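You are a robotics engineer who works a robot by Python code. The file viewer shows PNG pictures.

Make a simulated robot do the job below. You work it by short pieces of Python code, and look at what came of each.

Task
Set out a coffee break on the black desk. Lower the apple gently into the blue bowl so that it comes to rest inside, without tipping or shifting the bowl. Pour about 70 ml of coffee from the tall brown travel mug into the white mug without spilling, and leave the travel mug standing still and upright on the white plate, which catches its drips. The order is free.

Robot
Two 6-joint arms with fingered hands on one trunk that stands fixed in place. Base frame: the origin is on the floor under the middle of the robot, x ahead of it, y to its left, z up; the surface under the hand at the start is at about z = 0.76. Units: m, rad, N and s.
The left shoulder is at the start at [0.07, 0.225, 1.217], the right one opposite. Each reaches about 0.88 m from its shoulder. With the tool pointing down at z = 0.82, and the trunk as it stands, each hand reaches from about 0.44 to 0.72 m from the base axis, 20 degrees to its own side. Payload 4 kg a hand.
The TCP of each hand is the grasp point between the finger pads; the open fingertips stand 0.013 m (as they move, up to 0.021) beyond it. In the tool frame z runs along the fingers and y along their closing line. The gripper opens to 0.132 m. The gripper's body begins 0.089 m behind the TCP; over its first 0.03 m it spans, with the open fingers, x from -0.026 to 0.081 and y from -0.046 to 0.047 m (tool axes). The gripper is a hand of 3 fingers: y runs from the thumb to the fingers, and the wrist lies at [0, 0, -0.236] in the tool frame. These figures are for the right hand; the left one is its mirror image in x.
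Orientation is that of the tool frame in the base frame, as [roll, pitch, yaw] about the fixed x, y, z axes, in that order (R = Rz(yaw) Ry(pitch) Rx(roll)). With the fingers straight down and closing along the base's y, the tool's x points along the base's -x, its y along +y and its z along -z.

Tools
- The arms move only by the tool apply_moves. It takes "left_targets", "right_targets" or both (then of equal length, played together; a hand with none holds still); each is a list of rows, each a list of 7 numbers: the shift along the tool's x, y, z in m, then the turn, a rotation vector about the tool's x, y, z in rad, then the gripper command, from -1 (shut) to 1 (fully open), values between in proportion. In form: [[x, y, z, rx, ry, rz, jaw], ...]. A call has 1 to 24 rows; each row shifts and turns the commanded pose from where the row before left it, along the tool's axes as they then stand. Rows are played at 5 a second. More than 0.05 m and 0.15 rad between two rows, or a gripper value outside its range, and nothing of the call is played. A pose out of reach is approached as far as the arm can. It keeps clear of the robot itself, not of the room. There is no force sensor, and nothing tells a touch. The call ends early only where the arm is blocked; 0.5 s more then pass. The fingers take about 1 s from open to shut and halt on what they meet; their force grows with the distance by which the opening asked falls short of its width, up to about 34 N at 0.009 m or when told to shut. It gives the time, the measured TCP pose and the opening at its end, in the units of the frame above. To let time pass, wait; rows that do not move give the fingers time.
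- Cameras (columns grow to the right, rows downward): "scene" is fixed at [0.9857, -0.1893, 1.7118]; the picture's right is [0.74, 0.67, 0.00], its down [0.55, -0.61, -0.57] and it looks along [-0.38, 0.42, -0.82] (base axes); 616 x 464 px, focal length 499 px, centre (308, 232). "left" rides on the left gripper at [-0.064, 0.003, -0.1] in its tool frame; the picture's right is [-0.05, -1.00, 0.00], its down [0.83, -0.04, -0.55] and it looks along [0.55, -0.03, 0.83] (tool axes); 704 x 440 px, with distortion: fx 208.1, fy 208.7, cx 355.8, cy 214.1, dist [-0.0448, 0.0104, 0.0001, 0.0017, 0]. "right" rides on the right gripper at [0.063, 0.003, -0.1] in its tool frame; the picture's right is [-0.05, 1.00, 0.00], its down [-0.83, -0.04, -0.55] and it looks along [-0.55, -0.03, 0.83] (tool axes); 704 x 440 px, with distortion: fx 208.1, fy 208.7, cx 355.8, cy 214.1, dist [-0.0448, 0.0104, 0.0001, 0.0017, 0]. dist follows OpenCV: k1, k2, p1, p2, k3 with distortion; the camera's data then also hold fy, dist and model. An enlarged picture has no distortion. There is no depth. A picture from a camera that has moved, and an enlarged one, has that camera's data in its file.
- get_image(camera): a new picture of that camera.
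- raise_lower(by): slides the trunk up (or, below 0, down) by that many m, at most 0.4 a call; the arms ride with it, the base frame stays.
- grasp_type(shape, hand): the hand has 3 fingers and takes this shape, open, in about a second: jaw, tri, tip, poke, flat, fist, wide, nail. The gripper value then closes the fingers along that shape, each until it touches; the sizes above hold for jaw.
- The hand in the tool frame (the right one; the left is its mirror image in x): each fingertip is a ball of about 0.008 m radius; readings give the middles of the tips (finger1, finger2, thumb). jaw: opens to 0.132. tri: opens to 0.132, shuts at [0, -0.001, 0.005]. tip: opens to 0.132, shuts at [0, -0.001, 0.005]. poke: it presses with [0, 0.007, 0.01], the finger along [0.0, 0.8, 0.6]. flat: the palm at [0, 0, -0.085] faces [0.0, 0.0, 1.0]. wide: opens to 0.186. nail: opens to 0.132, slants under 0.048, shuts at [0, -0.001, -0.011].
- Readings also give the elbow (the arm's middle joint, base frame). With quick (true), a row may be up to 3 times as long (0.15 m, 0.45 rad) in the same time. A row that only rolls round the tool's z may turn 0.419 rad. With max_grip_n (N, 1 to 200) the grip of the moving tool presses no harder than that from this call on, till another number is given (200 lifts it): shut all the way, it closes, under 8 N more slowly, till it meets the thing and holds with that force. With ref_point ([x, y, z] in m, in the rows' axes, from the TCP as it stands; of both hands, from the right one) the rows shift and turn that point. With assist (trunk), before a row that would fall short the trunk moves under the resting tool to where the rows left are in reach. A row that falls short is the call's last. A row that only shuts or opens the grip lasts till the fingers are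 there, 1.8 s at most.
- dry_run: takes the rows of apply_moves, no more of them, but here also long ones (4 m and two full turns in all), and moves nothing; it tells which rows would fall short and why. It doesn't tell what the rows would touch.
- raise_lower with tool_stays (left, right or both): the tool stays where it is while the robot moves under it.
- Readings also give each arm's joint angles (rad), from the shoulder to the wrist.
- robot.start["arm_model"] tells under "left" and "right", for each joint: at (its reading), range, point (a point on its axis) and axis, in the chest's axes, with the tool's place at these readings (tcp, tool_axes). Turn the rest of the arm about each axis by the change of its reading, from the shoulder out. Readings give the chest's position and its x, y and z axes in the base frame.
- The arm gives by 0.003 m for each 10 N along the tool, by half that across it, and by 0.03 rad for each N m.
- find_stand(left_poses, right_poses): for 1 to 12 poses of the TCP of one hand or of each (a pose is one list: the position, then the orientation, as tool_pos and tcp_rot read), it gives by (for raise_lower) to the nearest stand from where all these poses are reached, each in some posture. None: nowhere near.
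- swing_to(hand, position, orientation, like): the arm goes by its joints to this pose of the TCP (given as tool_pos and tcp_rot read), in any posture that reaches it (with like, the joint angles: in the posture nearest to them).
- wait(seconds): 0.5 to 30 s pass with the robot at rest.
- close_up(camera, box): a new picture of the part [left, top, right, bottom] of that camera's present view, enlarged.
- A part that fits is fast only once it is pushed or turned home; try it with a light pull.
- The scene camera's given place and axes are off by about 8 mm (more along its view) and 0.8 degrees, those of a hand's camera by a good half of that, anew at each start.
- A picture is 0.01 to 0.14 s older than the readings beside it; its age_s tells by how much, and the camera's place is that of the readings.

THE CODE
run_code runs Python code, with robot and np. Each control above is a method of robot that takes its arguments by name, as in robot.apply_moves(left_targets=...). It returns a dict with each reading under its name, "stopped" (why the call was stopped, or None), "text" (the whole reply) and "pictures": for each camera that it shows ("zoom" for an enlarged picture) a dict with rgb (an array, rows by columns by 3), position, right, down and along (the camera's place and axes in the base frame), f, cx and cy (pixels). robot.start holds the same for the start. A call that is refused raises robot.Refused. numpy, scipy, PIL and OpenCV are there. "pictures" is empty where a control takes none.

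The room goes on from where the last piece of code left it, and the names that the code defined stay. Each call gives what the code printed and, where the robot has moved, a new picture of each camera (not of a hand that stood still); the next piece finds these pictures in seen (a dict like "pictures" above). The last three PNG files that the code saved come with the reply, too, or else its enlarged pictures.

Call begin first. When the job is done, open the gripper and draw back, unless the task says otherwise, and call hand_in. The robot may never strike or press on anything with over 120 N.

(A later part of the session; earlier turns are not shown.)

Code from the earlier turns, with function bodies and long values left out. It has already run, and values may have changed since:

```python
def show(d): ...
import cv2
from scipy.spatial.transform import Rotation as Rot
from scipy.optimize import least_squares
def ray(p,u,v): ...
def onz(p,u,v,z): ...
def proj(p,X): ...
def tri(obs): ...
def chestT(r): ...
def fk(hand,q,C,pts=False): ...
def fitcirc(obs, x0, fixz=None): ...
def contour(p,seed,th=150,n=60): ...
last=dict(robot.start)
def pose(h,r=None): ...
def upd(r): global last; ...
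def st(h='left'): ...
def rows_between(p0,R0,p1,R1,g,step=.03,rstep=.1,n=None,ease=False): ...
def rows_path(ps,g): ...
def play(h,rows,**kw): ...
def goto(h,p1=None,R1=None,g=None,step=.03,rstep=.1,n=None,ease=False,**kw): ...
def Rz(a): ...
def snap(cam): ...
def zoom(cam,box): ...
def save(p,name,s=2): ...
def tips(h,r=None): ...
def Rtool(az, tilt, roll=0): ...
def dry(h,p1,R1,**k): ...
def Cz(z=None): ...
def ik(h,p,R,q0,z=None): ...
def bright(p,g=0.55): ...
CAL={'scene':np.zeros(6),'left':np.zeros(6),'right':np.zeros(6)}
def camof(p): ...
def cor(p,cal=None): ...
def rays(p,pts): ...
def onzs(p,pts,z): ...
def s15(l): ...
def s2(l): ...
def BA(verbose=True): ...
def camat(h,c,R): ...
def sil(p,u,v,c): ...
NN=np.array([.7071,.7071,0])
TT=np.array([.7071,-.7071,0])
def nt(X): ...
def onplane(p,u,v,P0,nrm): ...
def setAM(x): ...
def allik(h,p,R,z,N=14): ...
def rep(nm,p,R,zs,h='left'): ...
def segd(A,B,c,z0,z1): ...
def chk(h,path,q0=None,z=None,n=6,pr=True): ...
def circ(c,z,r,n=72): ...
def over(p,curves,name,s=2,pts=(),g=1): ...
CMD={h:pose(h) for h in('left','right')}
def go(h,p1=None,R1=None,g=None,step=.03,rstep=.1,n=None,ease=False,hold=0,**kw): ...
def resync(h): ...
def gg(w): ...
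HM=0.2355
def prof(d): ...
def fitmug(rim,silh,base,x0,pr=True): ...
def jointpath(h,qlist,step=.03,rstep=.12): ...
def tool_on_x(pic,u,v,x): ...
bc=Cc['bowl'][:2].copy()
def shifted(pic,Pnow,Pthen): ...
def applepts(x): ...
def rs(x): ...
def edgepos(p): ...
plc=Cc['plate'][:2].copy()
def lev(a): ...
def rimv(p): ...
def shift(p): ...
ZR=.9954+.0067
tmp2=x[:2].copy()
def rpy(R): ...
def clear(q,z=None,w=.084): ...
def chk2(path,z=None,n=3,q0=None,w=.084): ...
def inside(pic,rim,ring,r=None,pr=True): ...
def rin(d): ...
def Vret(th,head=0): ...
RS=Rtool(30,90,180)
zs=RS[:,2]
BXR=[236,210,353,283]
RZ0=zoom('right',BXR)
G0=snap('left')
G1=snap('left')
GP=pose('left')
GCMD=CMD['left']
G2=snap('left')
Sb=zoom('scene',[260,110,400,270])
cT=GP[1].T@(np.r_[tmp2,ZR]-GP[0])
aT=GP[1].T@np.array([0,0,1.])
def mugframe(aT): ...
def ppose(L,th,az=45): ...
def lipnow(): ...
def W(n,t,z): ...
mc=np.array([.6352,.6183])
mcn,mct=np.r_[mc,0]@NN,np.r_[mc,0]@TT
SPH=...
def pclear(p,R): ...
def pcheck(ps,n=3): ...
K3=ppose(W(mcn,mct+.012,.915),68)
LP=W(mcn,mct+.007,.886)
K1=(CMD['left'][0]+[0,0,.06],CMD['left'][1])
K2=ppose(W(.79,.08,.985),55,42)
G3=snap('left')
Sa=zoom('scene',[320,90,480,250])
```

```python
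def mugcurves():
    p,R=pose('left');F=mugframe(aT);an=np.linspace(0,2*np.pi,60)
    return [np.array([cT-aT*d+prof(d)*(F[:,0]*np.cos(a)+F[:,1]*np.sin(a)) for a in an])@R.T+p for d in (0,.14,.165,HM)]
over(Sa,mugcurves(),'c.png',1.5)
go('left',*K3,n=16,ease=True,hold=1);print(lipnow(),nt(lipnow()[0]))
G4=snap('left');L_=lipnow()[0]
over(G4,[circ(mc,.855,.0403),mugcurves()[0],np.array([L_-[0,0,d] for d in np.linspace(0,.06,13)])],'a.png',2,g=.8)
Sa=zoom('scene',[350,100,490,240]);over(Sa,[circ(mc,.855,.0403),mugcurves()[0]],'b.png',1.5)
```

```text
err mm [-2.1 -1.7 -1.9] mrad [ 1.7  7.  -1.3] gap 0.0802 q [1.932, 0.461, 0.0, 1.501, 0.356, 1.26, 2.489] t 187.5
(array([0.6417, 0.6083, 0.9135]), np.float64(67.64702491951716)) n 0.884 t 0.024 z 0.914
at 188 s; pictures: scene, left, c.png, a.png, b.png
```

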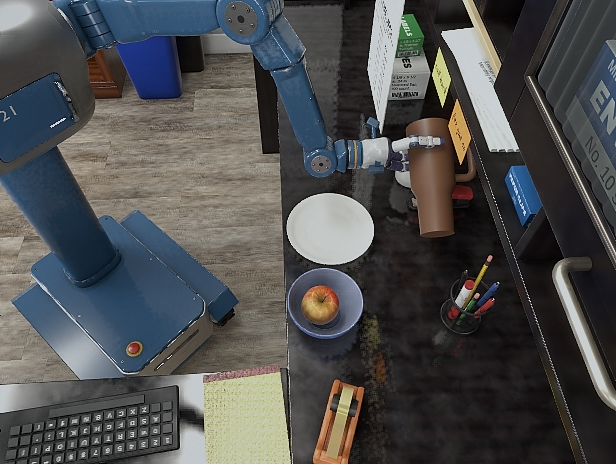

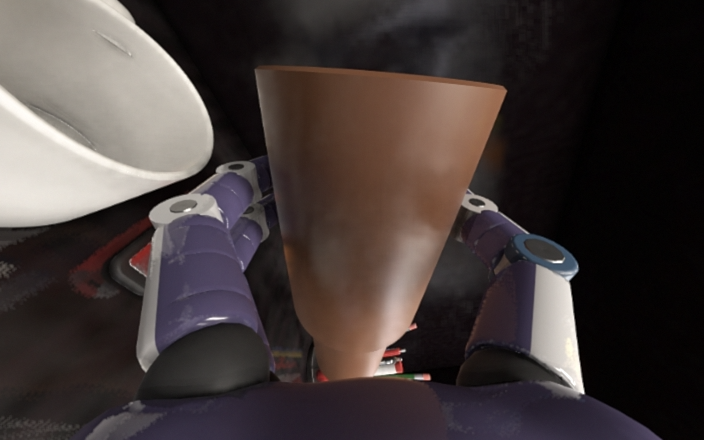

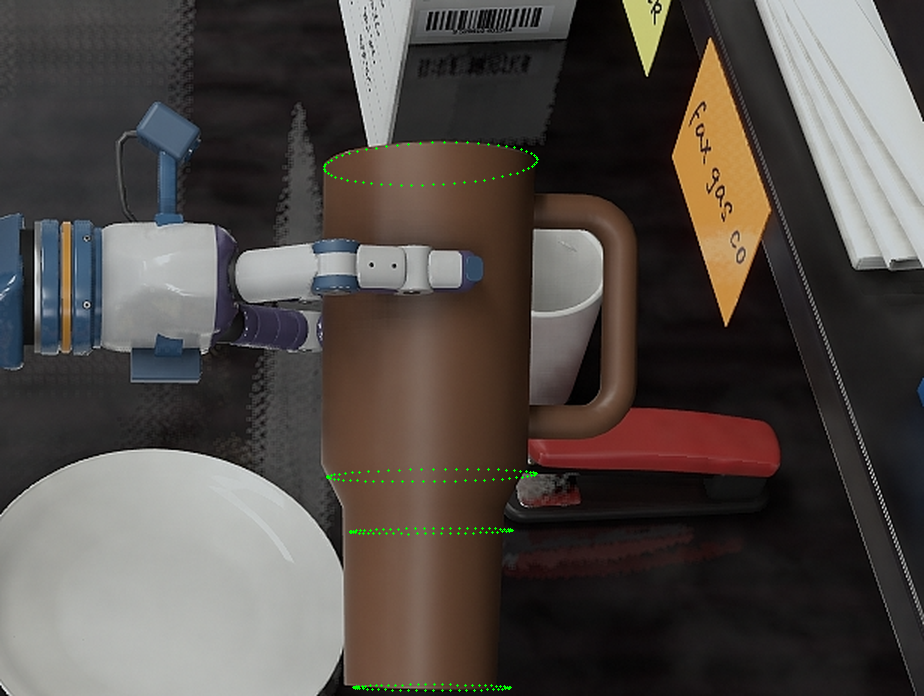

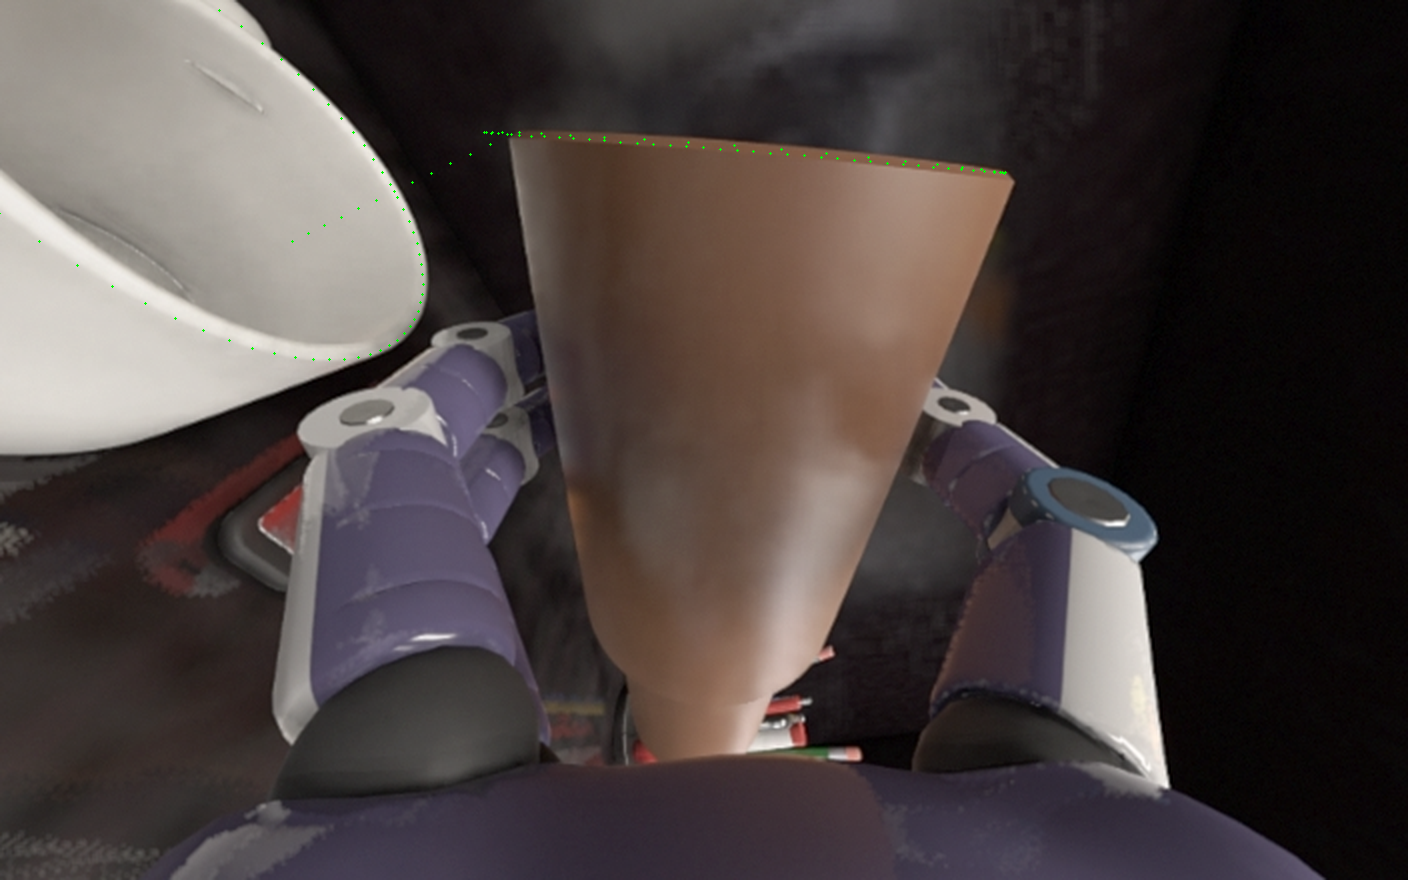

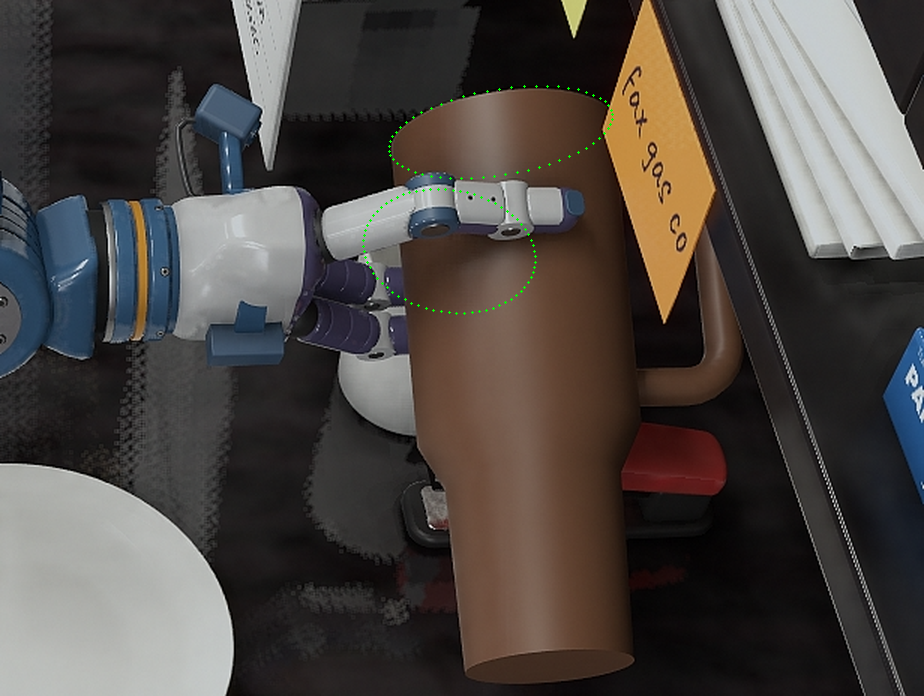

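```python
LP=W(mcn+.002,mct+.006,.889)
print(pclear(*ppose(LP,76)),pclear(*ppose(LP,84)))
go('left',*ppose(LP+[0,0,.004],76),n=8,ease=True,hold=2);print(lipnow(),nt(lipnow()[0]))
G5=snap('left');L_=lipnow()[0]
over(G5,[circ(mc,.855,.0403),circ(mc,.767,.034),circ(mc,.786,.0346),np.array([L_-[0,0,d] for d in np.linspace(0,.06,13)])],'a.png',2,g=.9)
BXP=[0,0,300,200];Z5=zoom('left',BXP);save(Z5,'b.png',1.5)
RZ=zoom('right',BXR);save(RZ,'c.png',1.3)
```

```text
{'wmug': np.float64(0.02323014555438389), 'wmug_hand': np.float64(0.004699543296729565), 'stapler': np.float64(0.02911202353047083), 'sheet': np.float64(0.06388798597288198), 'plate': np.float64(0.07837982101331692), 'bowl': np.float64(0.17004463846721188), 'pens': np.float64(0.08387984062002024), 'desk': np.float64(0.08235429739765965)} {'wmug': np.float64(0.028893796268992168), 'wmug_hand': np.float64(0.01067658225639007), 'stapler': np.float64(0.03877653316577106), 'sheet': np.float64(0.05786218801802625), 'plate': np.float64(0.08728477782148619), 'bowl': np.float64(0.1776372309846653), 'pens': np.float64(0.0894980340090799), 'desk': np.float64(0.09199158392807638)}
  err mm [-0.6 -0.8 -0.1] mrad [-0.7  1.8  4.4] gap 0.0802 q [1.899, 0.476, 0.0, 1.482, 0.34, 1.269, 2.649] t 189.6
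(array([0.64  , 0.6145, 0.893 ]), np.float64(75.95570747523271)) n 0.887 t 0.018 z 0.893
at 190 s; pictures: scene, left, a.png, b.png, c.png
```

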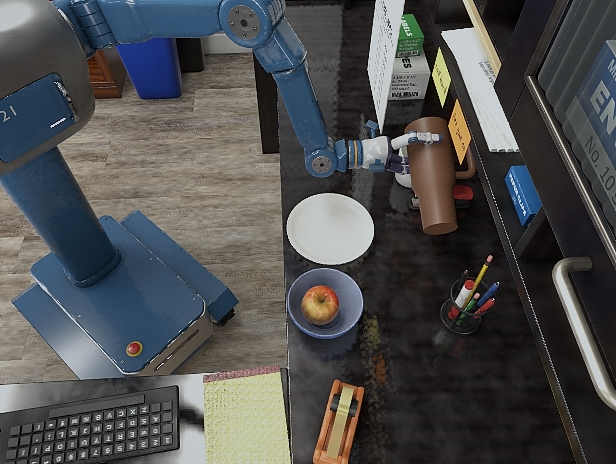

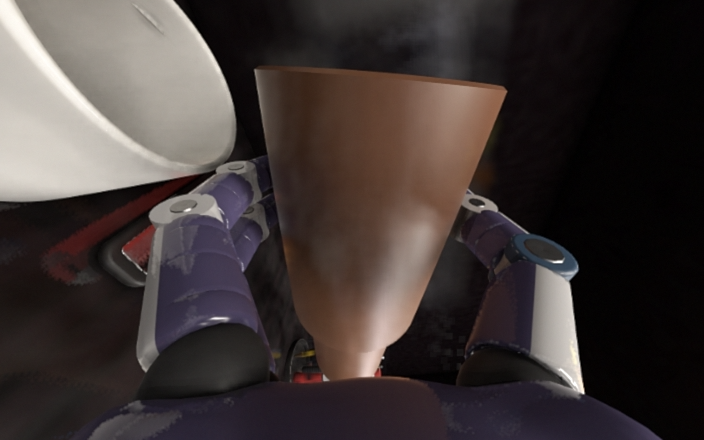

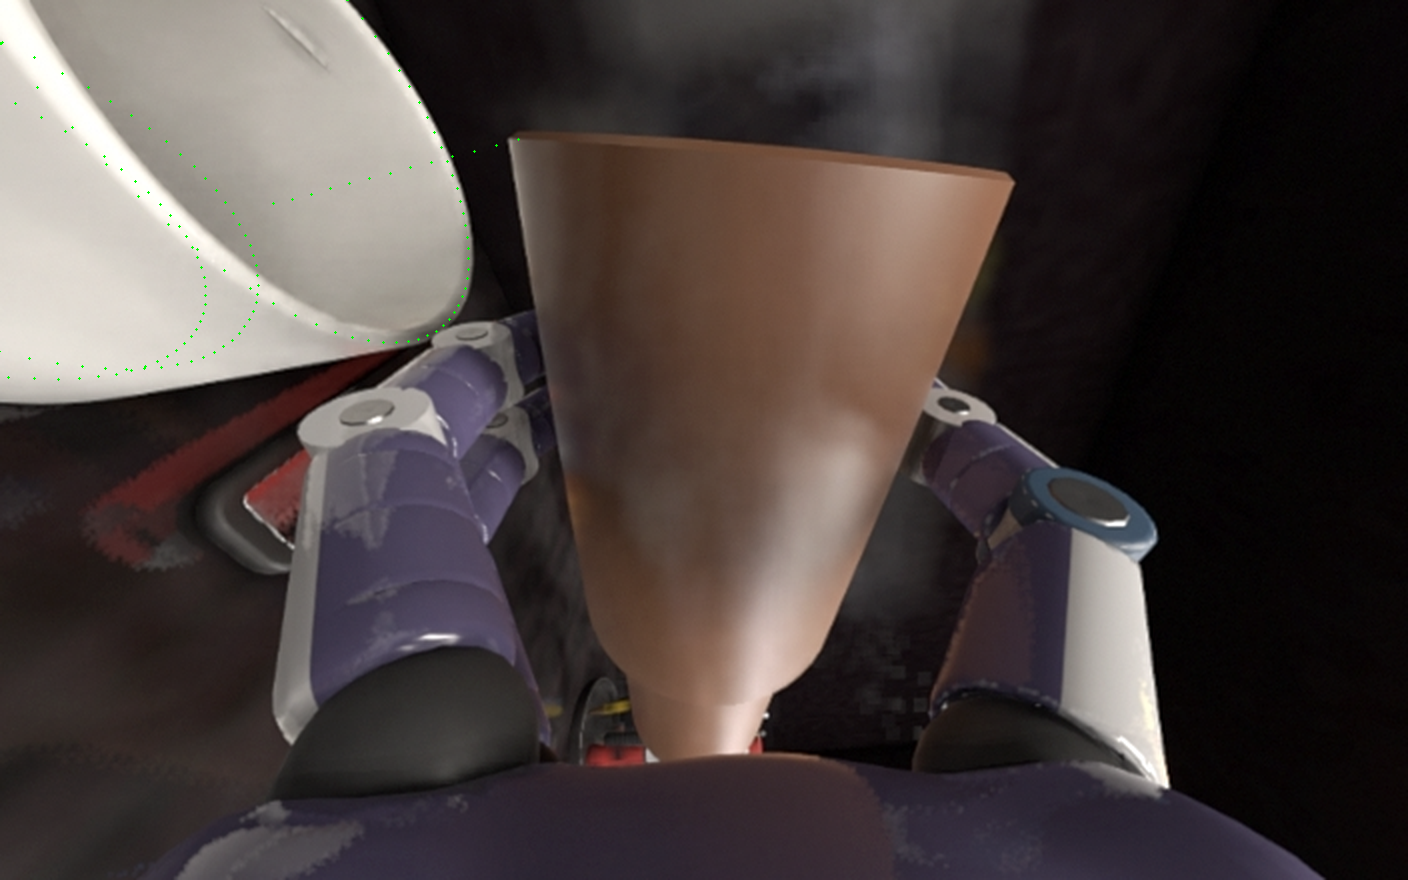

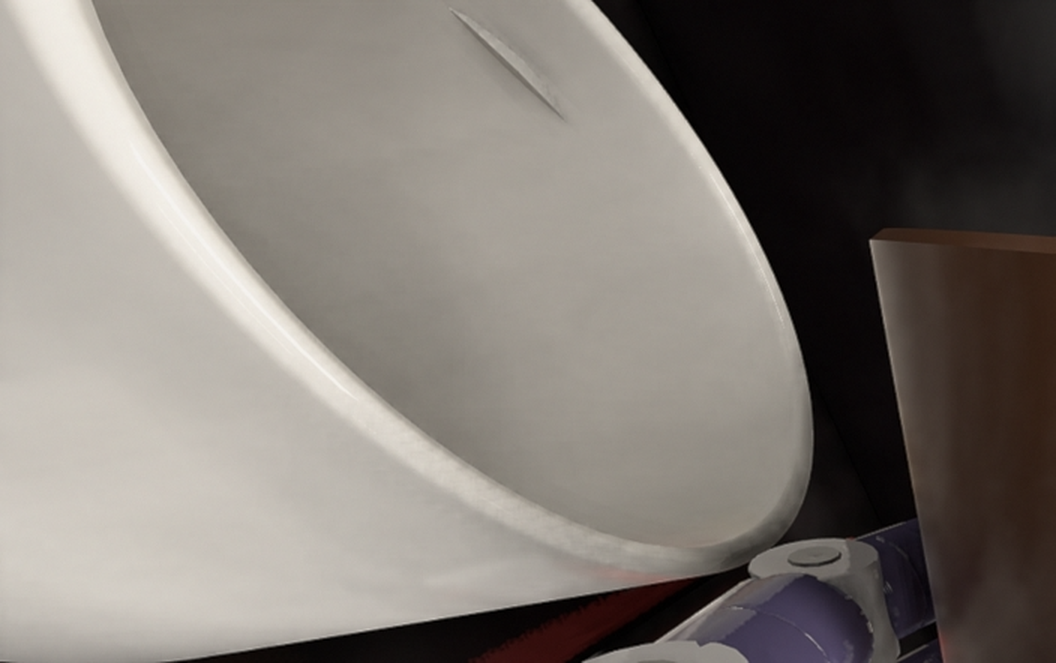

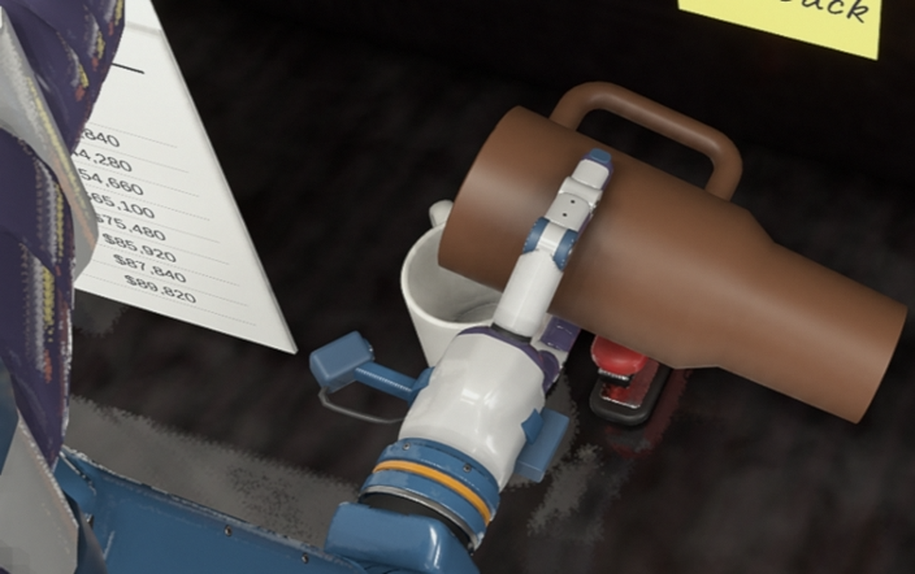

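```python
from scipy.ndimage import map_coordinates
def rw(z): return np.interp(z,[.767,.853],[.0341,.0363])
ZS=np.arange(.760,.8205,.0005)
def unwrap(pic,azs,c=None,zs=ZS,dz=0):
    c=mc if c is None else c;q=cor(pic);A,Z=np.meshgrid(np.radians(azs),zs)
    X=np.stack([c[0]+rw(Z)*np.cos(A),c[1]+rw(Z)*np.sin(A),Z+dz],-1).reshape(-1,3);uv=proj(q,X)
    g=pic['rgb'].astype(float).mean(2);I=map_coordinates(g,[uv[:,1],uv[:,0]],order=1,cval=np.nan).reshape(A.shape)
    o=q['position'];s=(.854+dz-X[:,2])/(o[2]-X[:,2]);Y=X+(o-X)*s[:,None];vis=(np.hypot(*(Y[:,:2]-c).T)<.0350).reshape(A.shape)
    return I,vis
def uimg(I,vis,s=4):
    a=np.nan_to_num(I).clip(0,255).astype(np.uint8);a=np.stack([a]*3,-1);a[~vis,2]//=2
    for z in(.77,.78,.79,.80): a[np.argmin(abs(ZS-z)),::4]=(255,0,0)
    return cv2.resize(a[::-1],None,fx=s,fy=s,interpolation=cv2.INTER_NEAREST)
AZ=np.arange(-10,101,1.5)
RZ['cam']='right'
# calibrate the right camera's aim on the white mug's rim
rimR=s15([(465,325),(478,283),(515,255),(565,246),(610,261),(630,295),(622,335),(585,366),(535,378),(487,365)])
def f(x):
    cal={**CAL,'right':np.r_[x,0,0,0,0]};X=onzs(cor(RZ0,cal),rimR,.854);return np.hypot(*(X[:,:2]-mc).T)-.0402
s=least_squares(f,[0,0.]);CAL['right']=np.r_[s.x,0,0,0,0];print(s.x,np.std(s.fun))
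save(np.hstack([uimg(*unwrap(G4,AZ)),uimg(*unwrap(Z5,AZ)),uimg(*unwrap(RZ0,AZ+35)),uimg(*unwrap(RZ,AZ+35))]),'a.png',1)
```

```text
[-0.0043 -0.0046] 0.00038639244247999464
at 190 s; pictures: a.png
```

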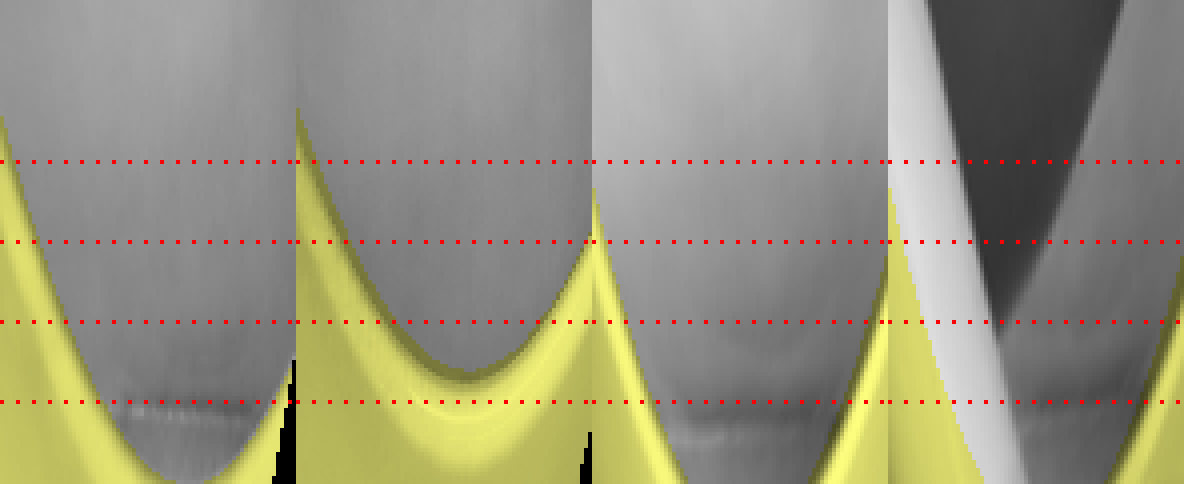

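```python
RZfix={k:v for k,v in RZ.items()}
AZR=np.arange(92,116,2.);IR0=unwrap(RZfix,AZR)[0]
def gaugeR(pic):
    I=unwrap({**RZfix,'rgb':pic['rgb']},AZR)[0];r=np.median(I/IR0,1);top=np.median(r[(ZS>.797)&(ZS<.805)]);r=r/top
    k=np.where((r<.68)&(ZS<.797)&(ZS>.764))[0]
    return None if len(k)==0 else ZS[k.max()]
AZL=np.arange(35,76,2.)
def gaugeL(pic):
    I,vis=unwrap(pic,AZL);out=[]
    for j in range(len(AZL)):
        col=I[:,j];ref=np.nanmedian(col[ZS>.805]);ok=vis[:,j]&np.isfinite(col)
        if ok.sum()<10 or not ref>70: continue
        i=np.where(ok)[0][0]+2
        if col[i]>.6*ref: out.append(np.nan);continue
        while i<len(ZS)-1 and col[i]<.6*ref: i+=1
        out.append(ZS[i])
    out=np.array(out);return None if np.isfinite(out).sum()<4 else float(np.nanmedian(out))
def stream(pic):
    I,vis=unwrap(pic,np.arange(5,80,.7),zs=np.arange(.805,.848,.001));m=vis&np.isfinite(I)
    return float((I[m]<.55*np.median(I[m])).mean())
def ml(z,z0): return 0 if z is None else max(0,(z-z0)*np.pi*.0344**2*1e6)
FR=[]
def look():
    a=robot.close_up(camera='left',box=BXP);A=a['pictures']['zoom'];B=zoom('right',BXR);B['cam']='right'
    s,l,r_=stream(A),ml(gaugeL(A),.7685),ml(gaugeR(B),.7678);th=lipnow()[1]
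    FR.append((last['clock'],th,s,l,r_,A,B));print('t %.1f th %.2f stream %.3f L %.0f R %.0f'%FR[-1][:5]);return s,max(l,r_)
def tilt(th,n=1,hold=0,dz=0):
    global TH
    p0,R0=CMD['left'];p1,R1=ppose(LP+[0,0,dz],th);play('left',rows_between(p0,R0,p1,R1,-1,n=n)+[[0,0,0,0,0,0,-1]]*hold);CMD['left']=(p1,R1);TH=th
def sheet(fr,name,cols=4):
    T=[]
    for f in fr:
        a=cv2.resize(f[5]['rgb'],(352,221));b=cv2.resize(f[6]['rgb'][170:290,290:430],(141,121));a[100:,211:]=b
        cv2.putText(a,'%.1f %.1f L%.0f R%.0f'%(f[0],f[1],f[3],f[4]),(3,215),0,.45,(255,0,0),1);T.append(a)
    while len(T)%cols: T.append(T[0]*0)
    save(np.vstack([np.hstack(T[i:i+cols]) for i in range(0,len(T),cols)]),name,1)
look()
tilt(78.5,n=3,dz=.002);s,v=look();on=None
th=78.5
while th<86 and s<.004 and v<5:
    th+=1;tilt(th);s,v=look()
on=th;print('onset by',on)
tilt(on+1);s,v=look();k=0
while v<35 and k<2:
    tilt(on+1.5);s,v=look();k+=1
tilt(on-5,n=2,hold=3,dz=.002);look()
sheet(FR[-12:],'a.png');save(FR[-1][5],'b.png',1.5)
```

```text
t 189.6 th 75.96 stream 0.000 L 0 R 0
t 190.5 th 78.25 stream 0.000 L 0 R 0
t 191.5 th 79.51 stream 0.000 L 0 R 0
t 192.8 th 80.54 stream 0.000 L 0 R 0
t 194.4 th 81.40 stream 0.000 L 0 R 0
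t 195.6 th 82.43 stream 0.000 L 0 R 0
t 197.0 th 83.40 stream 0.000 L 0 R 0
t 198.2 th 84.44 stream 0.050 L 0 R 6
onset by 84.5
t 199.6 th 85.35 stream 0.114 L 0 R 109
t 201.9 th 79.45 stream 0.000 L 43 R 49
at 203 s; pictures: scene, left, a.png, b.png
```

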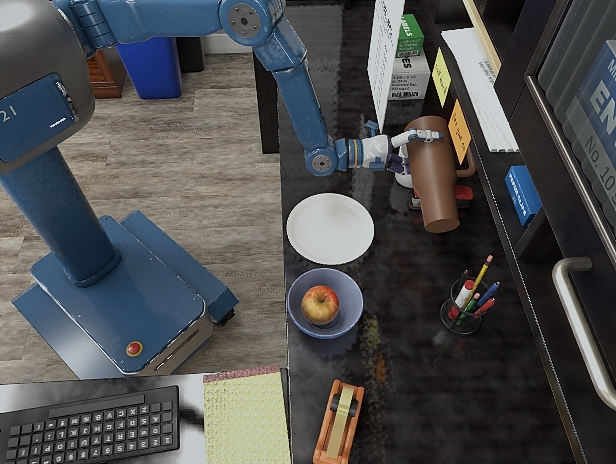

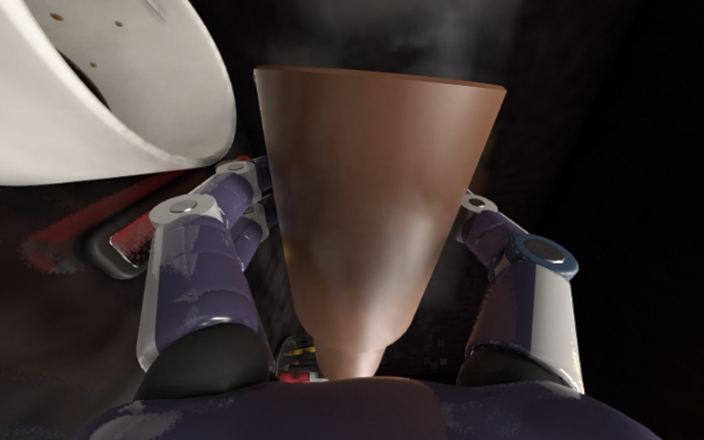

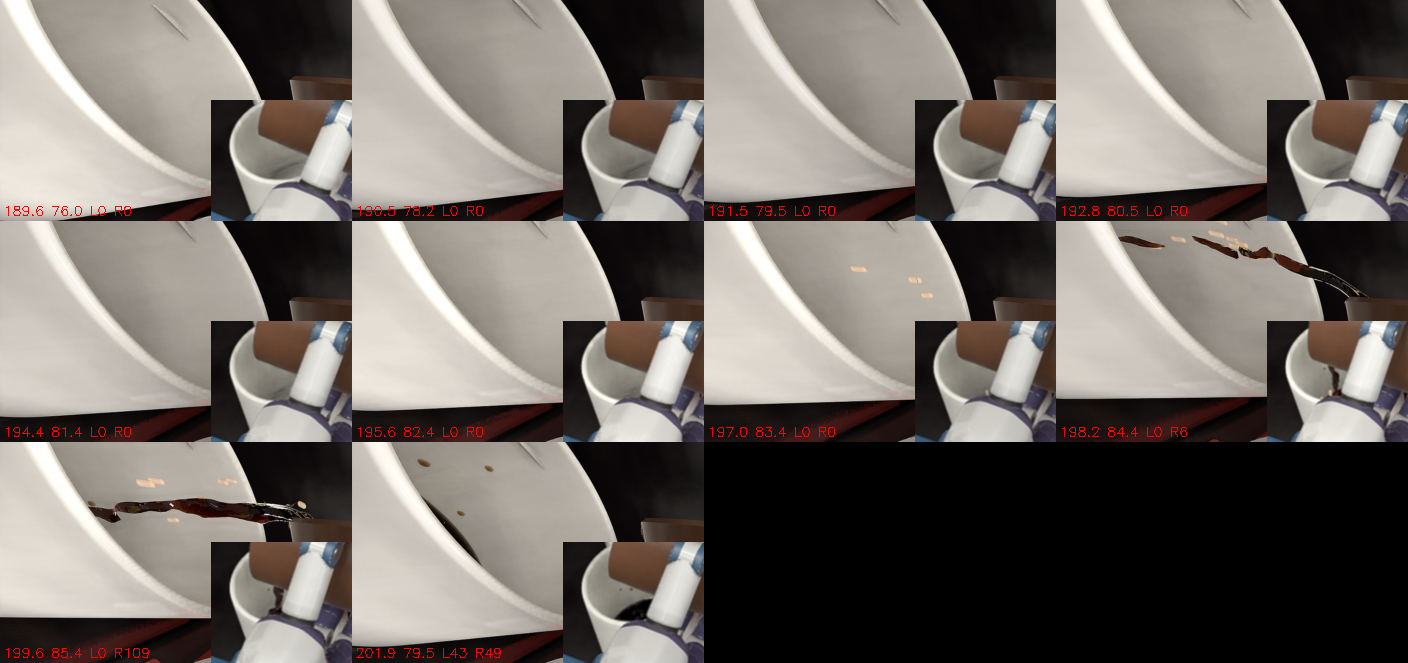

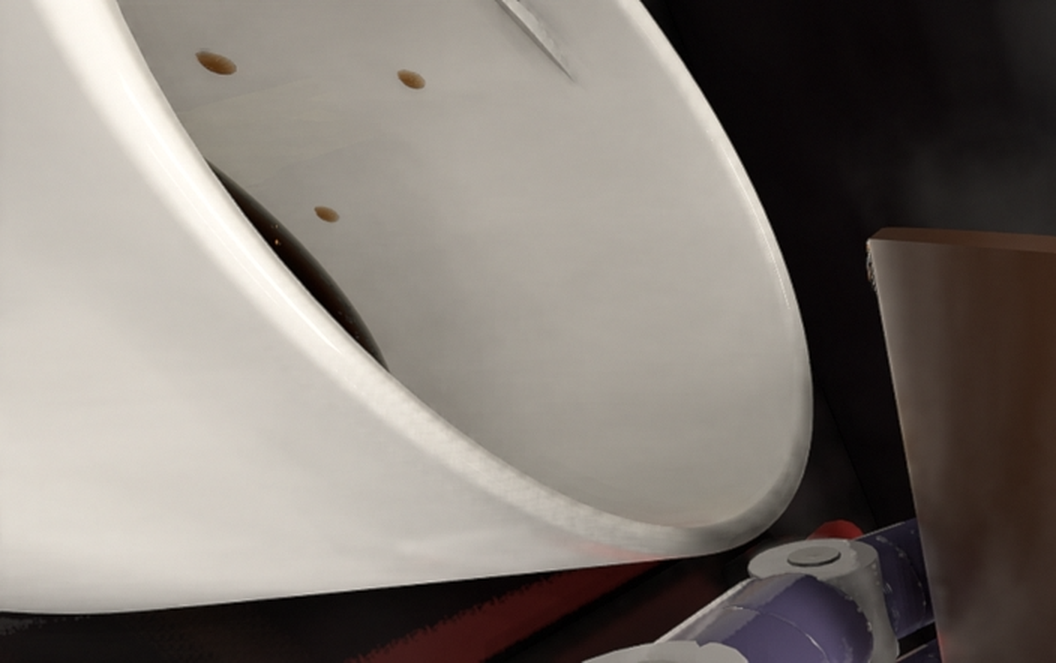

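```python
upd(robot.wait(seconds=1.5));look()
A,B=FR[-1][5],FR[-1][6]
save(np.hstack([uimg(*unwrap(G4,AZ)),uimg(*unwrap(A,AZ)),uimg(*unwrap(RZfix,AZ+35)),uimg(*unwrap({**RZfix,'rgb':B['rgb']},AZ+35))]),'a.png',1)
save(np.hstack([FR[i][5]['rgb'] for i in (-4,-3)]),'b.png',1)
save(np.hstack([x['rgb'][170:290,290:430] for x in (RZfix,FR[-4][6],FR[-3][6],B)]),'c.png',2.6)
```

```text
t 207.4 th 79.45 stream 0.000 L 43 R 49
at 207 s; pictures: scene, a.png, b.png, c.png
```

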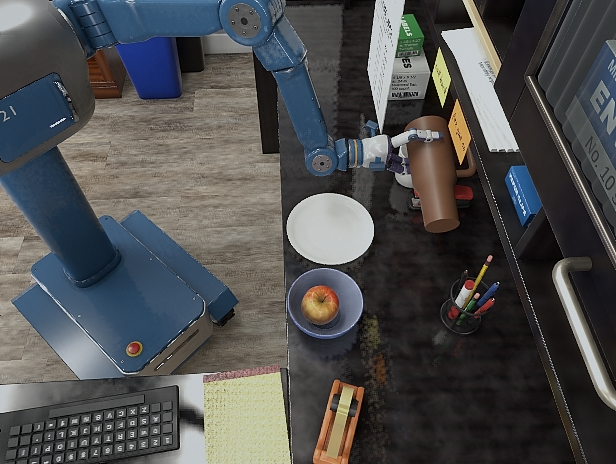

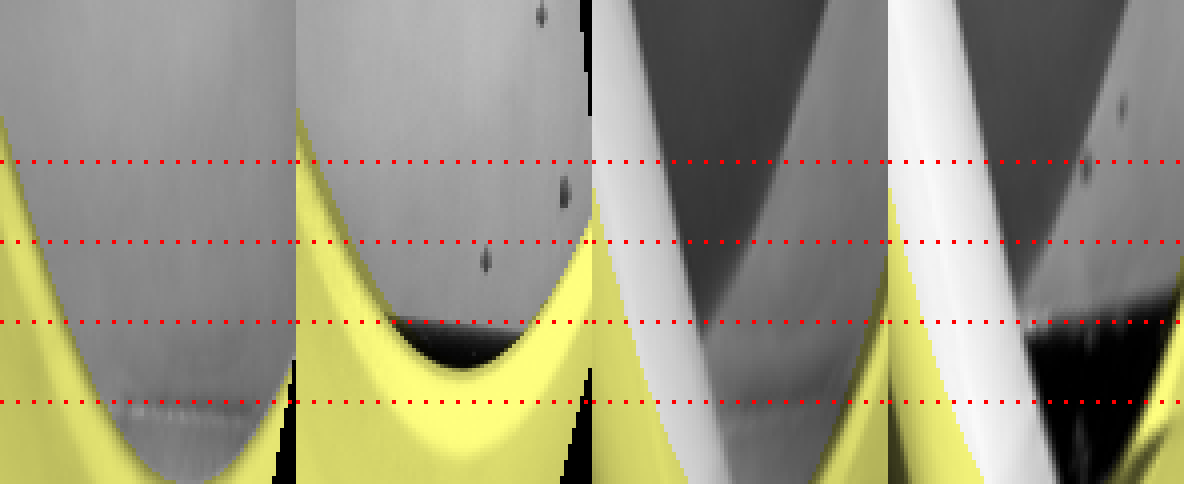

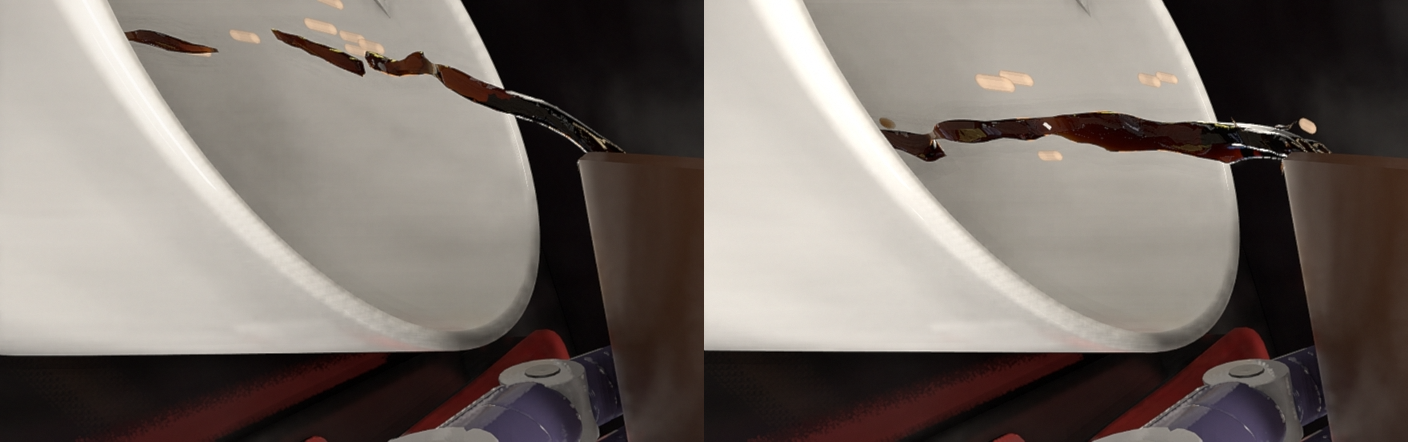

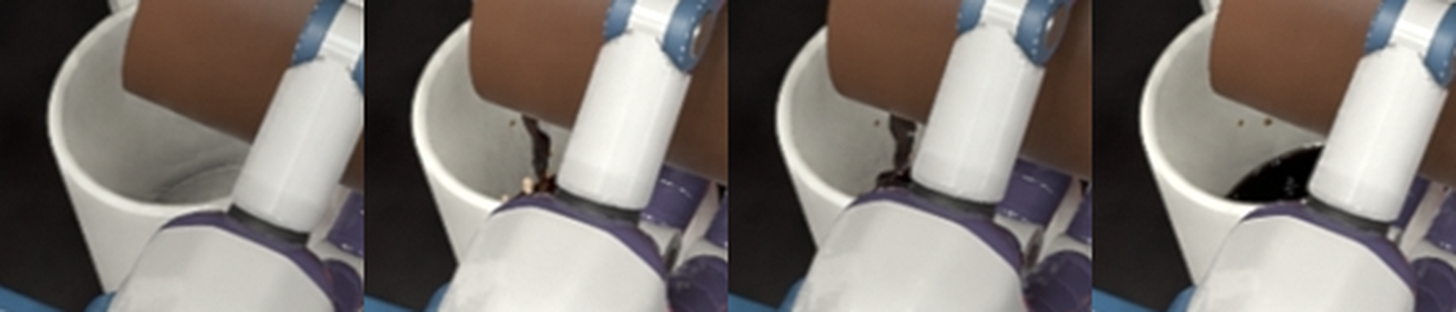

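```python
def lookL():
    A=zoom('left',BXP);s,l=stream(A),ml(gaugeL(A),.7685);th=lipnow()[1]
    FR.append((last['clock'],th,s,l,0,A,FR[-1][6]));print('t %.1f th %.2f stream %.3f L %.0f'%FR[-1][:4]);return s,l
n0=len(FR)
tilt(84.5,n=4,dz=.001);lookL()
for th in (85.6,86.2,86.7,87.1):
    tilt(th);s,v=lookL()
    if v>=61: break
tilt(80,n=2,hold=4,dz=.002);look()
sheet(FR[n0:],'a.png')
```

```text
t 208.4 th 84.15 stream 0.000 L 41
t 209.6 th 85.64 stream 0.006 L 46
t 210.5 th 86.44 stream 0.119 L 57
t 211.5 th 86.44 stream 0.074 L 66
t 213.3 th 80.08 stream 0.000 L 72 R 83
at 214 s; pictures: scene, a.png
```

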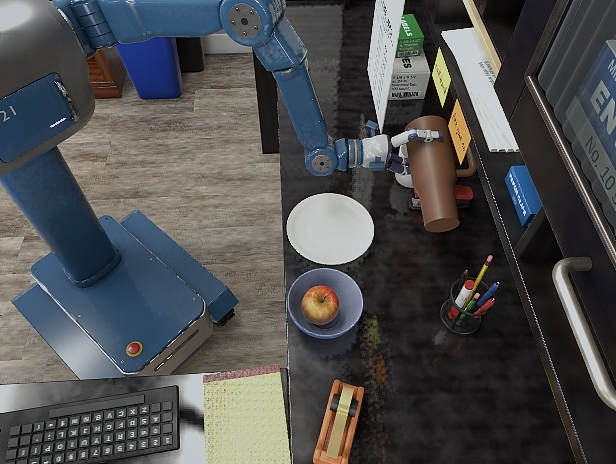

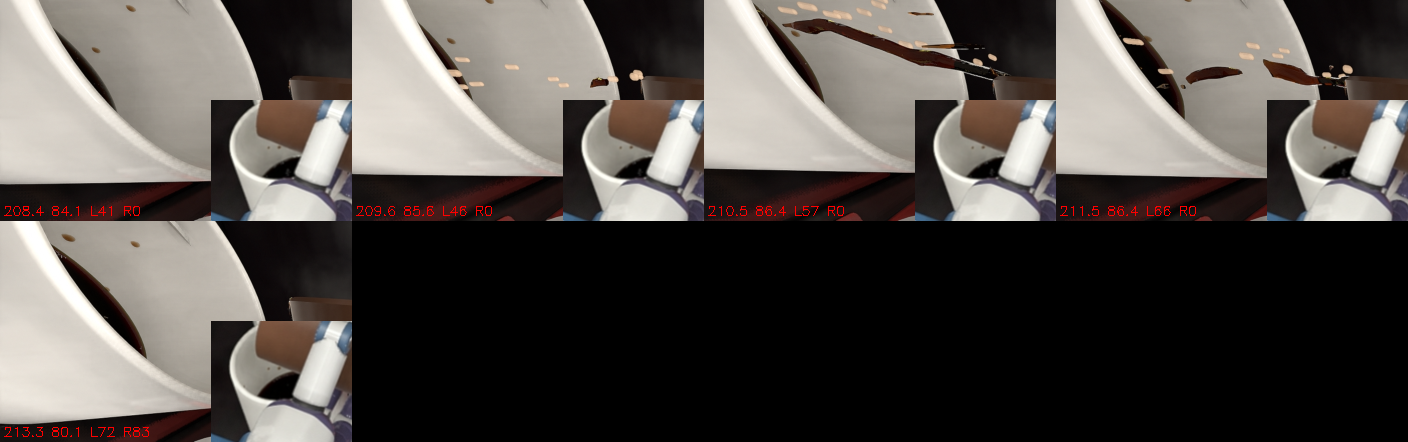

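```python
upd(robot.wait(seconds=2));look();A1=FR[-1][5]
go('left',*K3,n=6,ease=True,hold=2);upd(robot.wait(seconds=2));look()
A,B=FR[-1][5],FR[-1][6]
save(np.hstack([uimg(*unwrap(G4,AZ)),uimg(*unwrap(A1,AZ)),uimg(*unwrap(A,AZ)),uimg(*unwrap({**RZfix,'rgb':B['rgb']},AZ+35))]),'a.png',1)
save(A,'b.png',1.5);save(B,'c.png',1.5)
```

```text
t 219.3 th 80.08 stream 0.000 L 69 R 77
  err mm [-2.8 -0.8 -1.9] mrad [-4.6  3.4 -1.5] gap 0.0802 q [1.936, 0.464, 0.0, 1.506, 0.354, 1.26, 2.492] t 220.9
t 223.1 th 68.05 stream 0.000 L 63 R 77
at 223 s; pictures: scene, left, a.png, b.png, c.png
```

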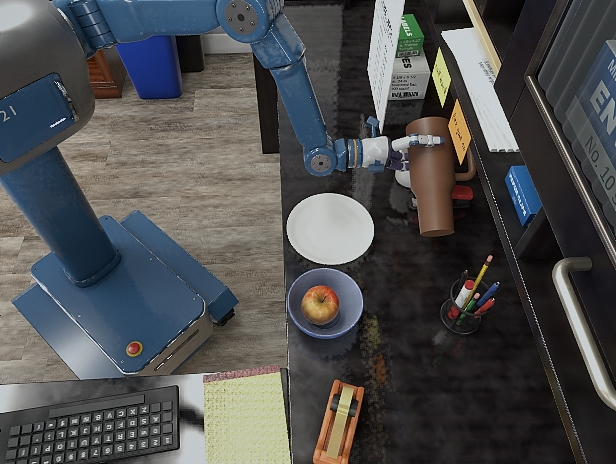

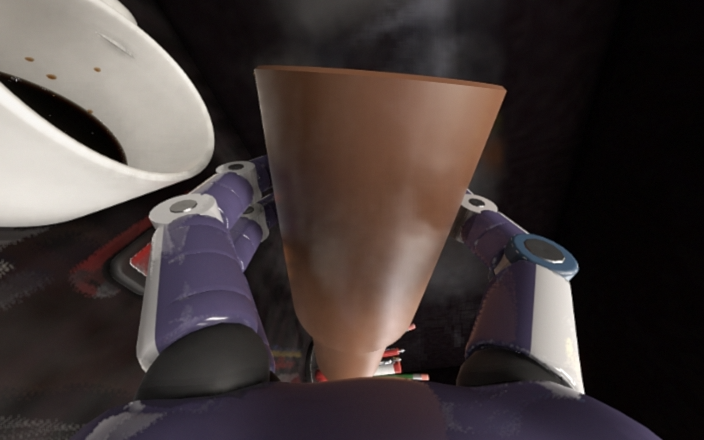

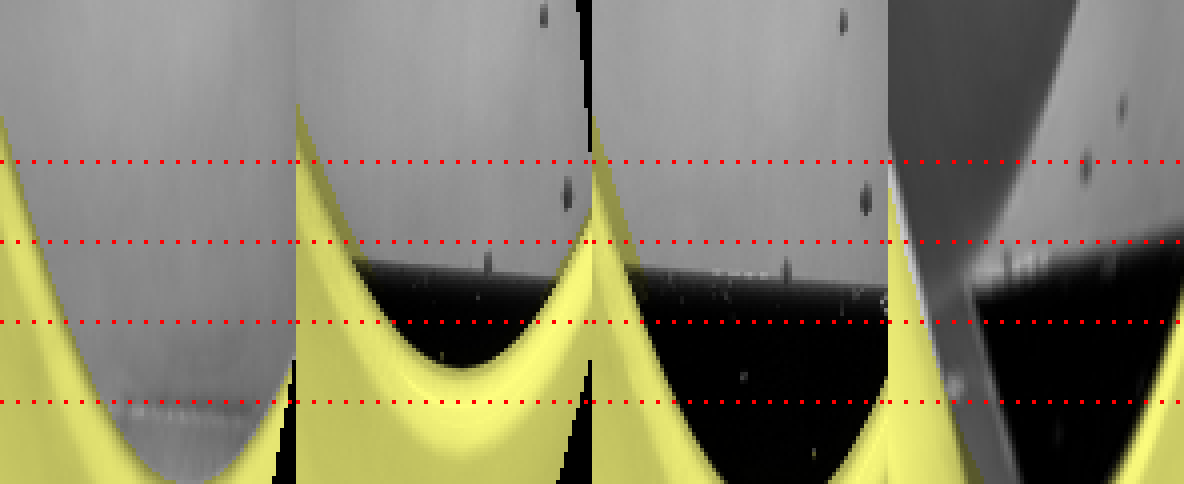

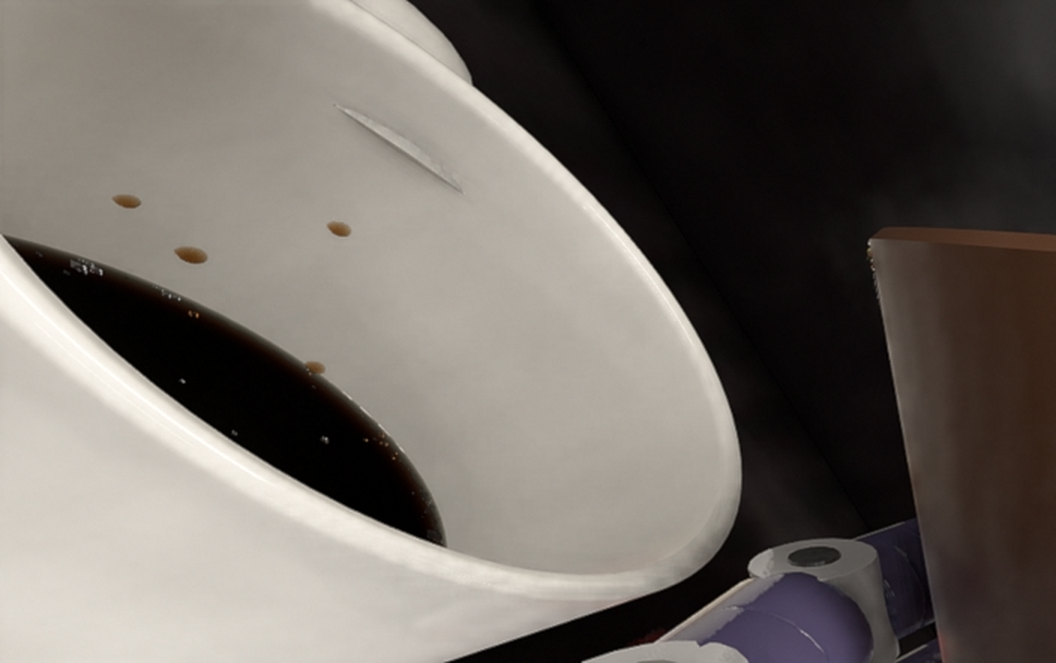

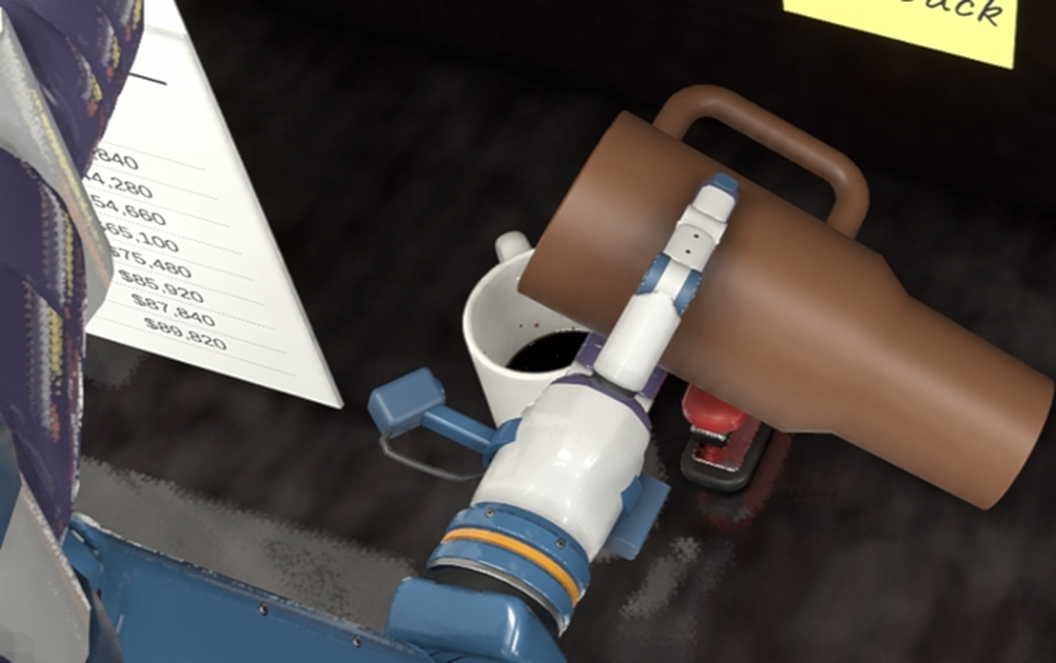

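```python
go('left',*K2,n=14,ease=True)
go('left',*K1,n=18,ease=True)
go('left',GCMD[0]+[0,0,.015],GCMD[1],n=6,ease=True,hold=2)
G6=snap('left');Sb=zoom('scene',[270,120,400,270]);over(Sb,mugcurves(),'b.png',2,g=.8)
save(np.hstack([bright(G)[:,190:560] for G in (G1,G6)]),'a.png',1.6)
```

```text
err mm [-1.8 -1.9 -0.2] mrad [-5.4 -1.  -1.7] gap 0.0802 q [2.149, 0.246, 0.0, 1.868, 0.52, 1.414, 2.304] t 226.3
  err mm [-1.   0.2 -0.8] mrad [-3.8  2.9  0.4] gap 0.0801 q [2.295, 0.065, 0.0, 2.271, 0.475, 1.583, 1.532] t 230.9
  err mm [-0.7 -0.3 -1.6] mrad [-3.8  2.9 -0.6] gap 0.0801 q [2.096, 0.058, 0.0, 2.169, 0.476, 1.663, 1.59] t 232.8
at 233 s; pictures: scene, left, b.png, a.png
```

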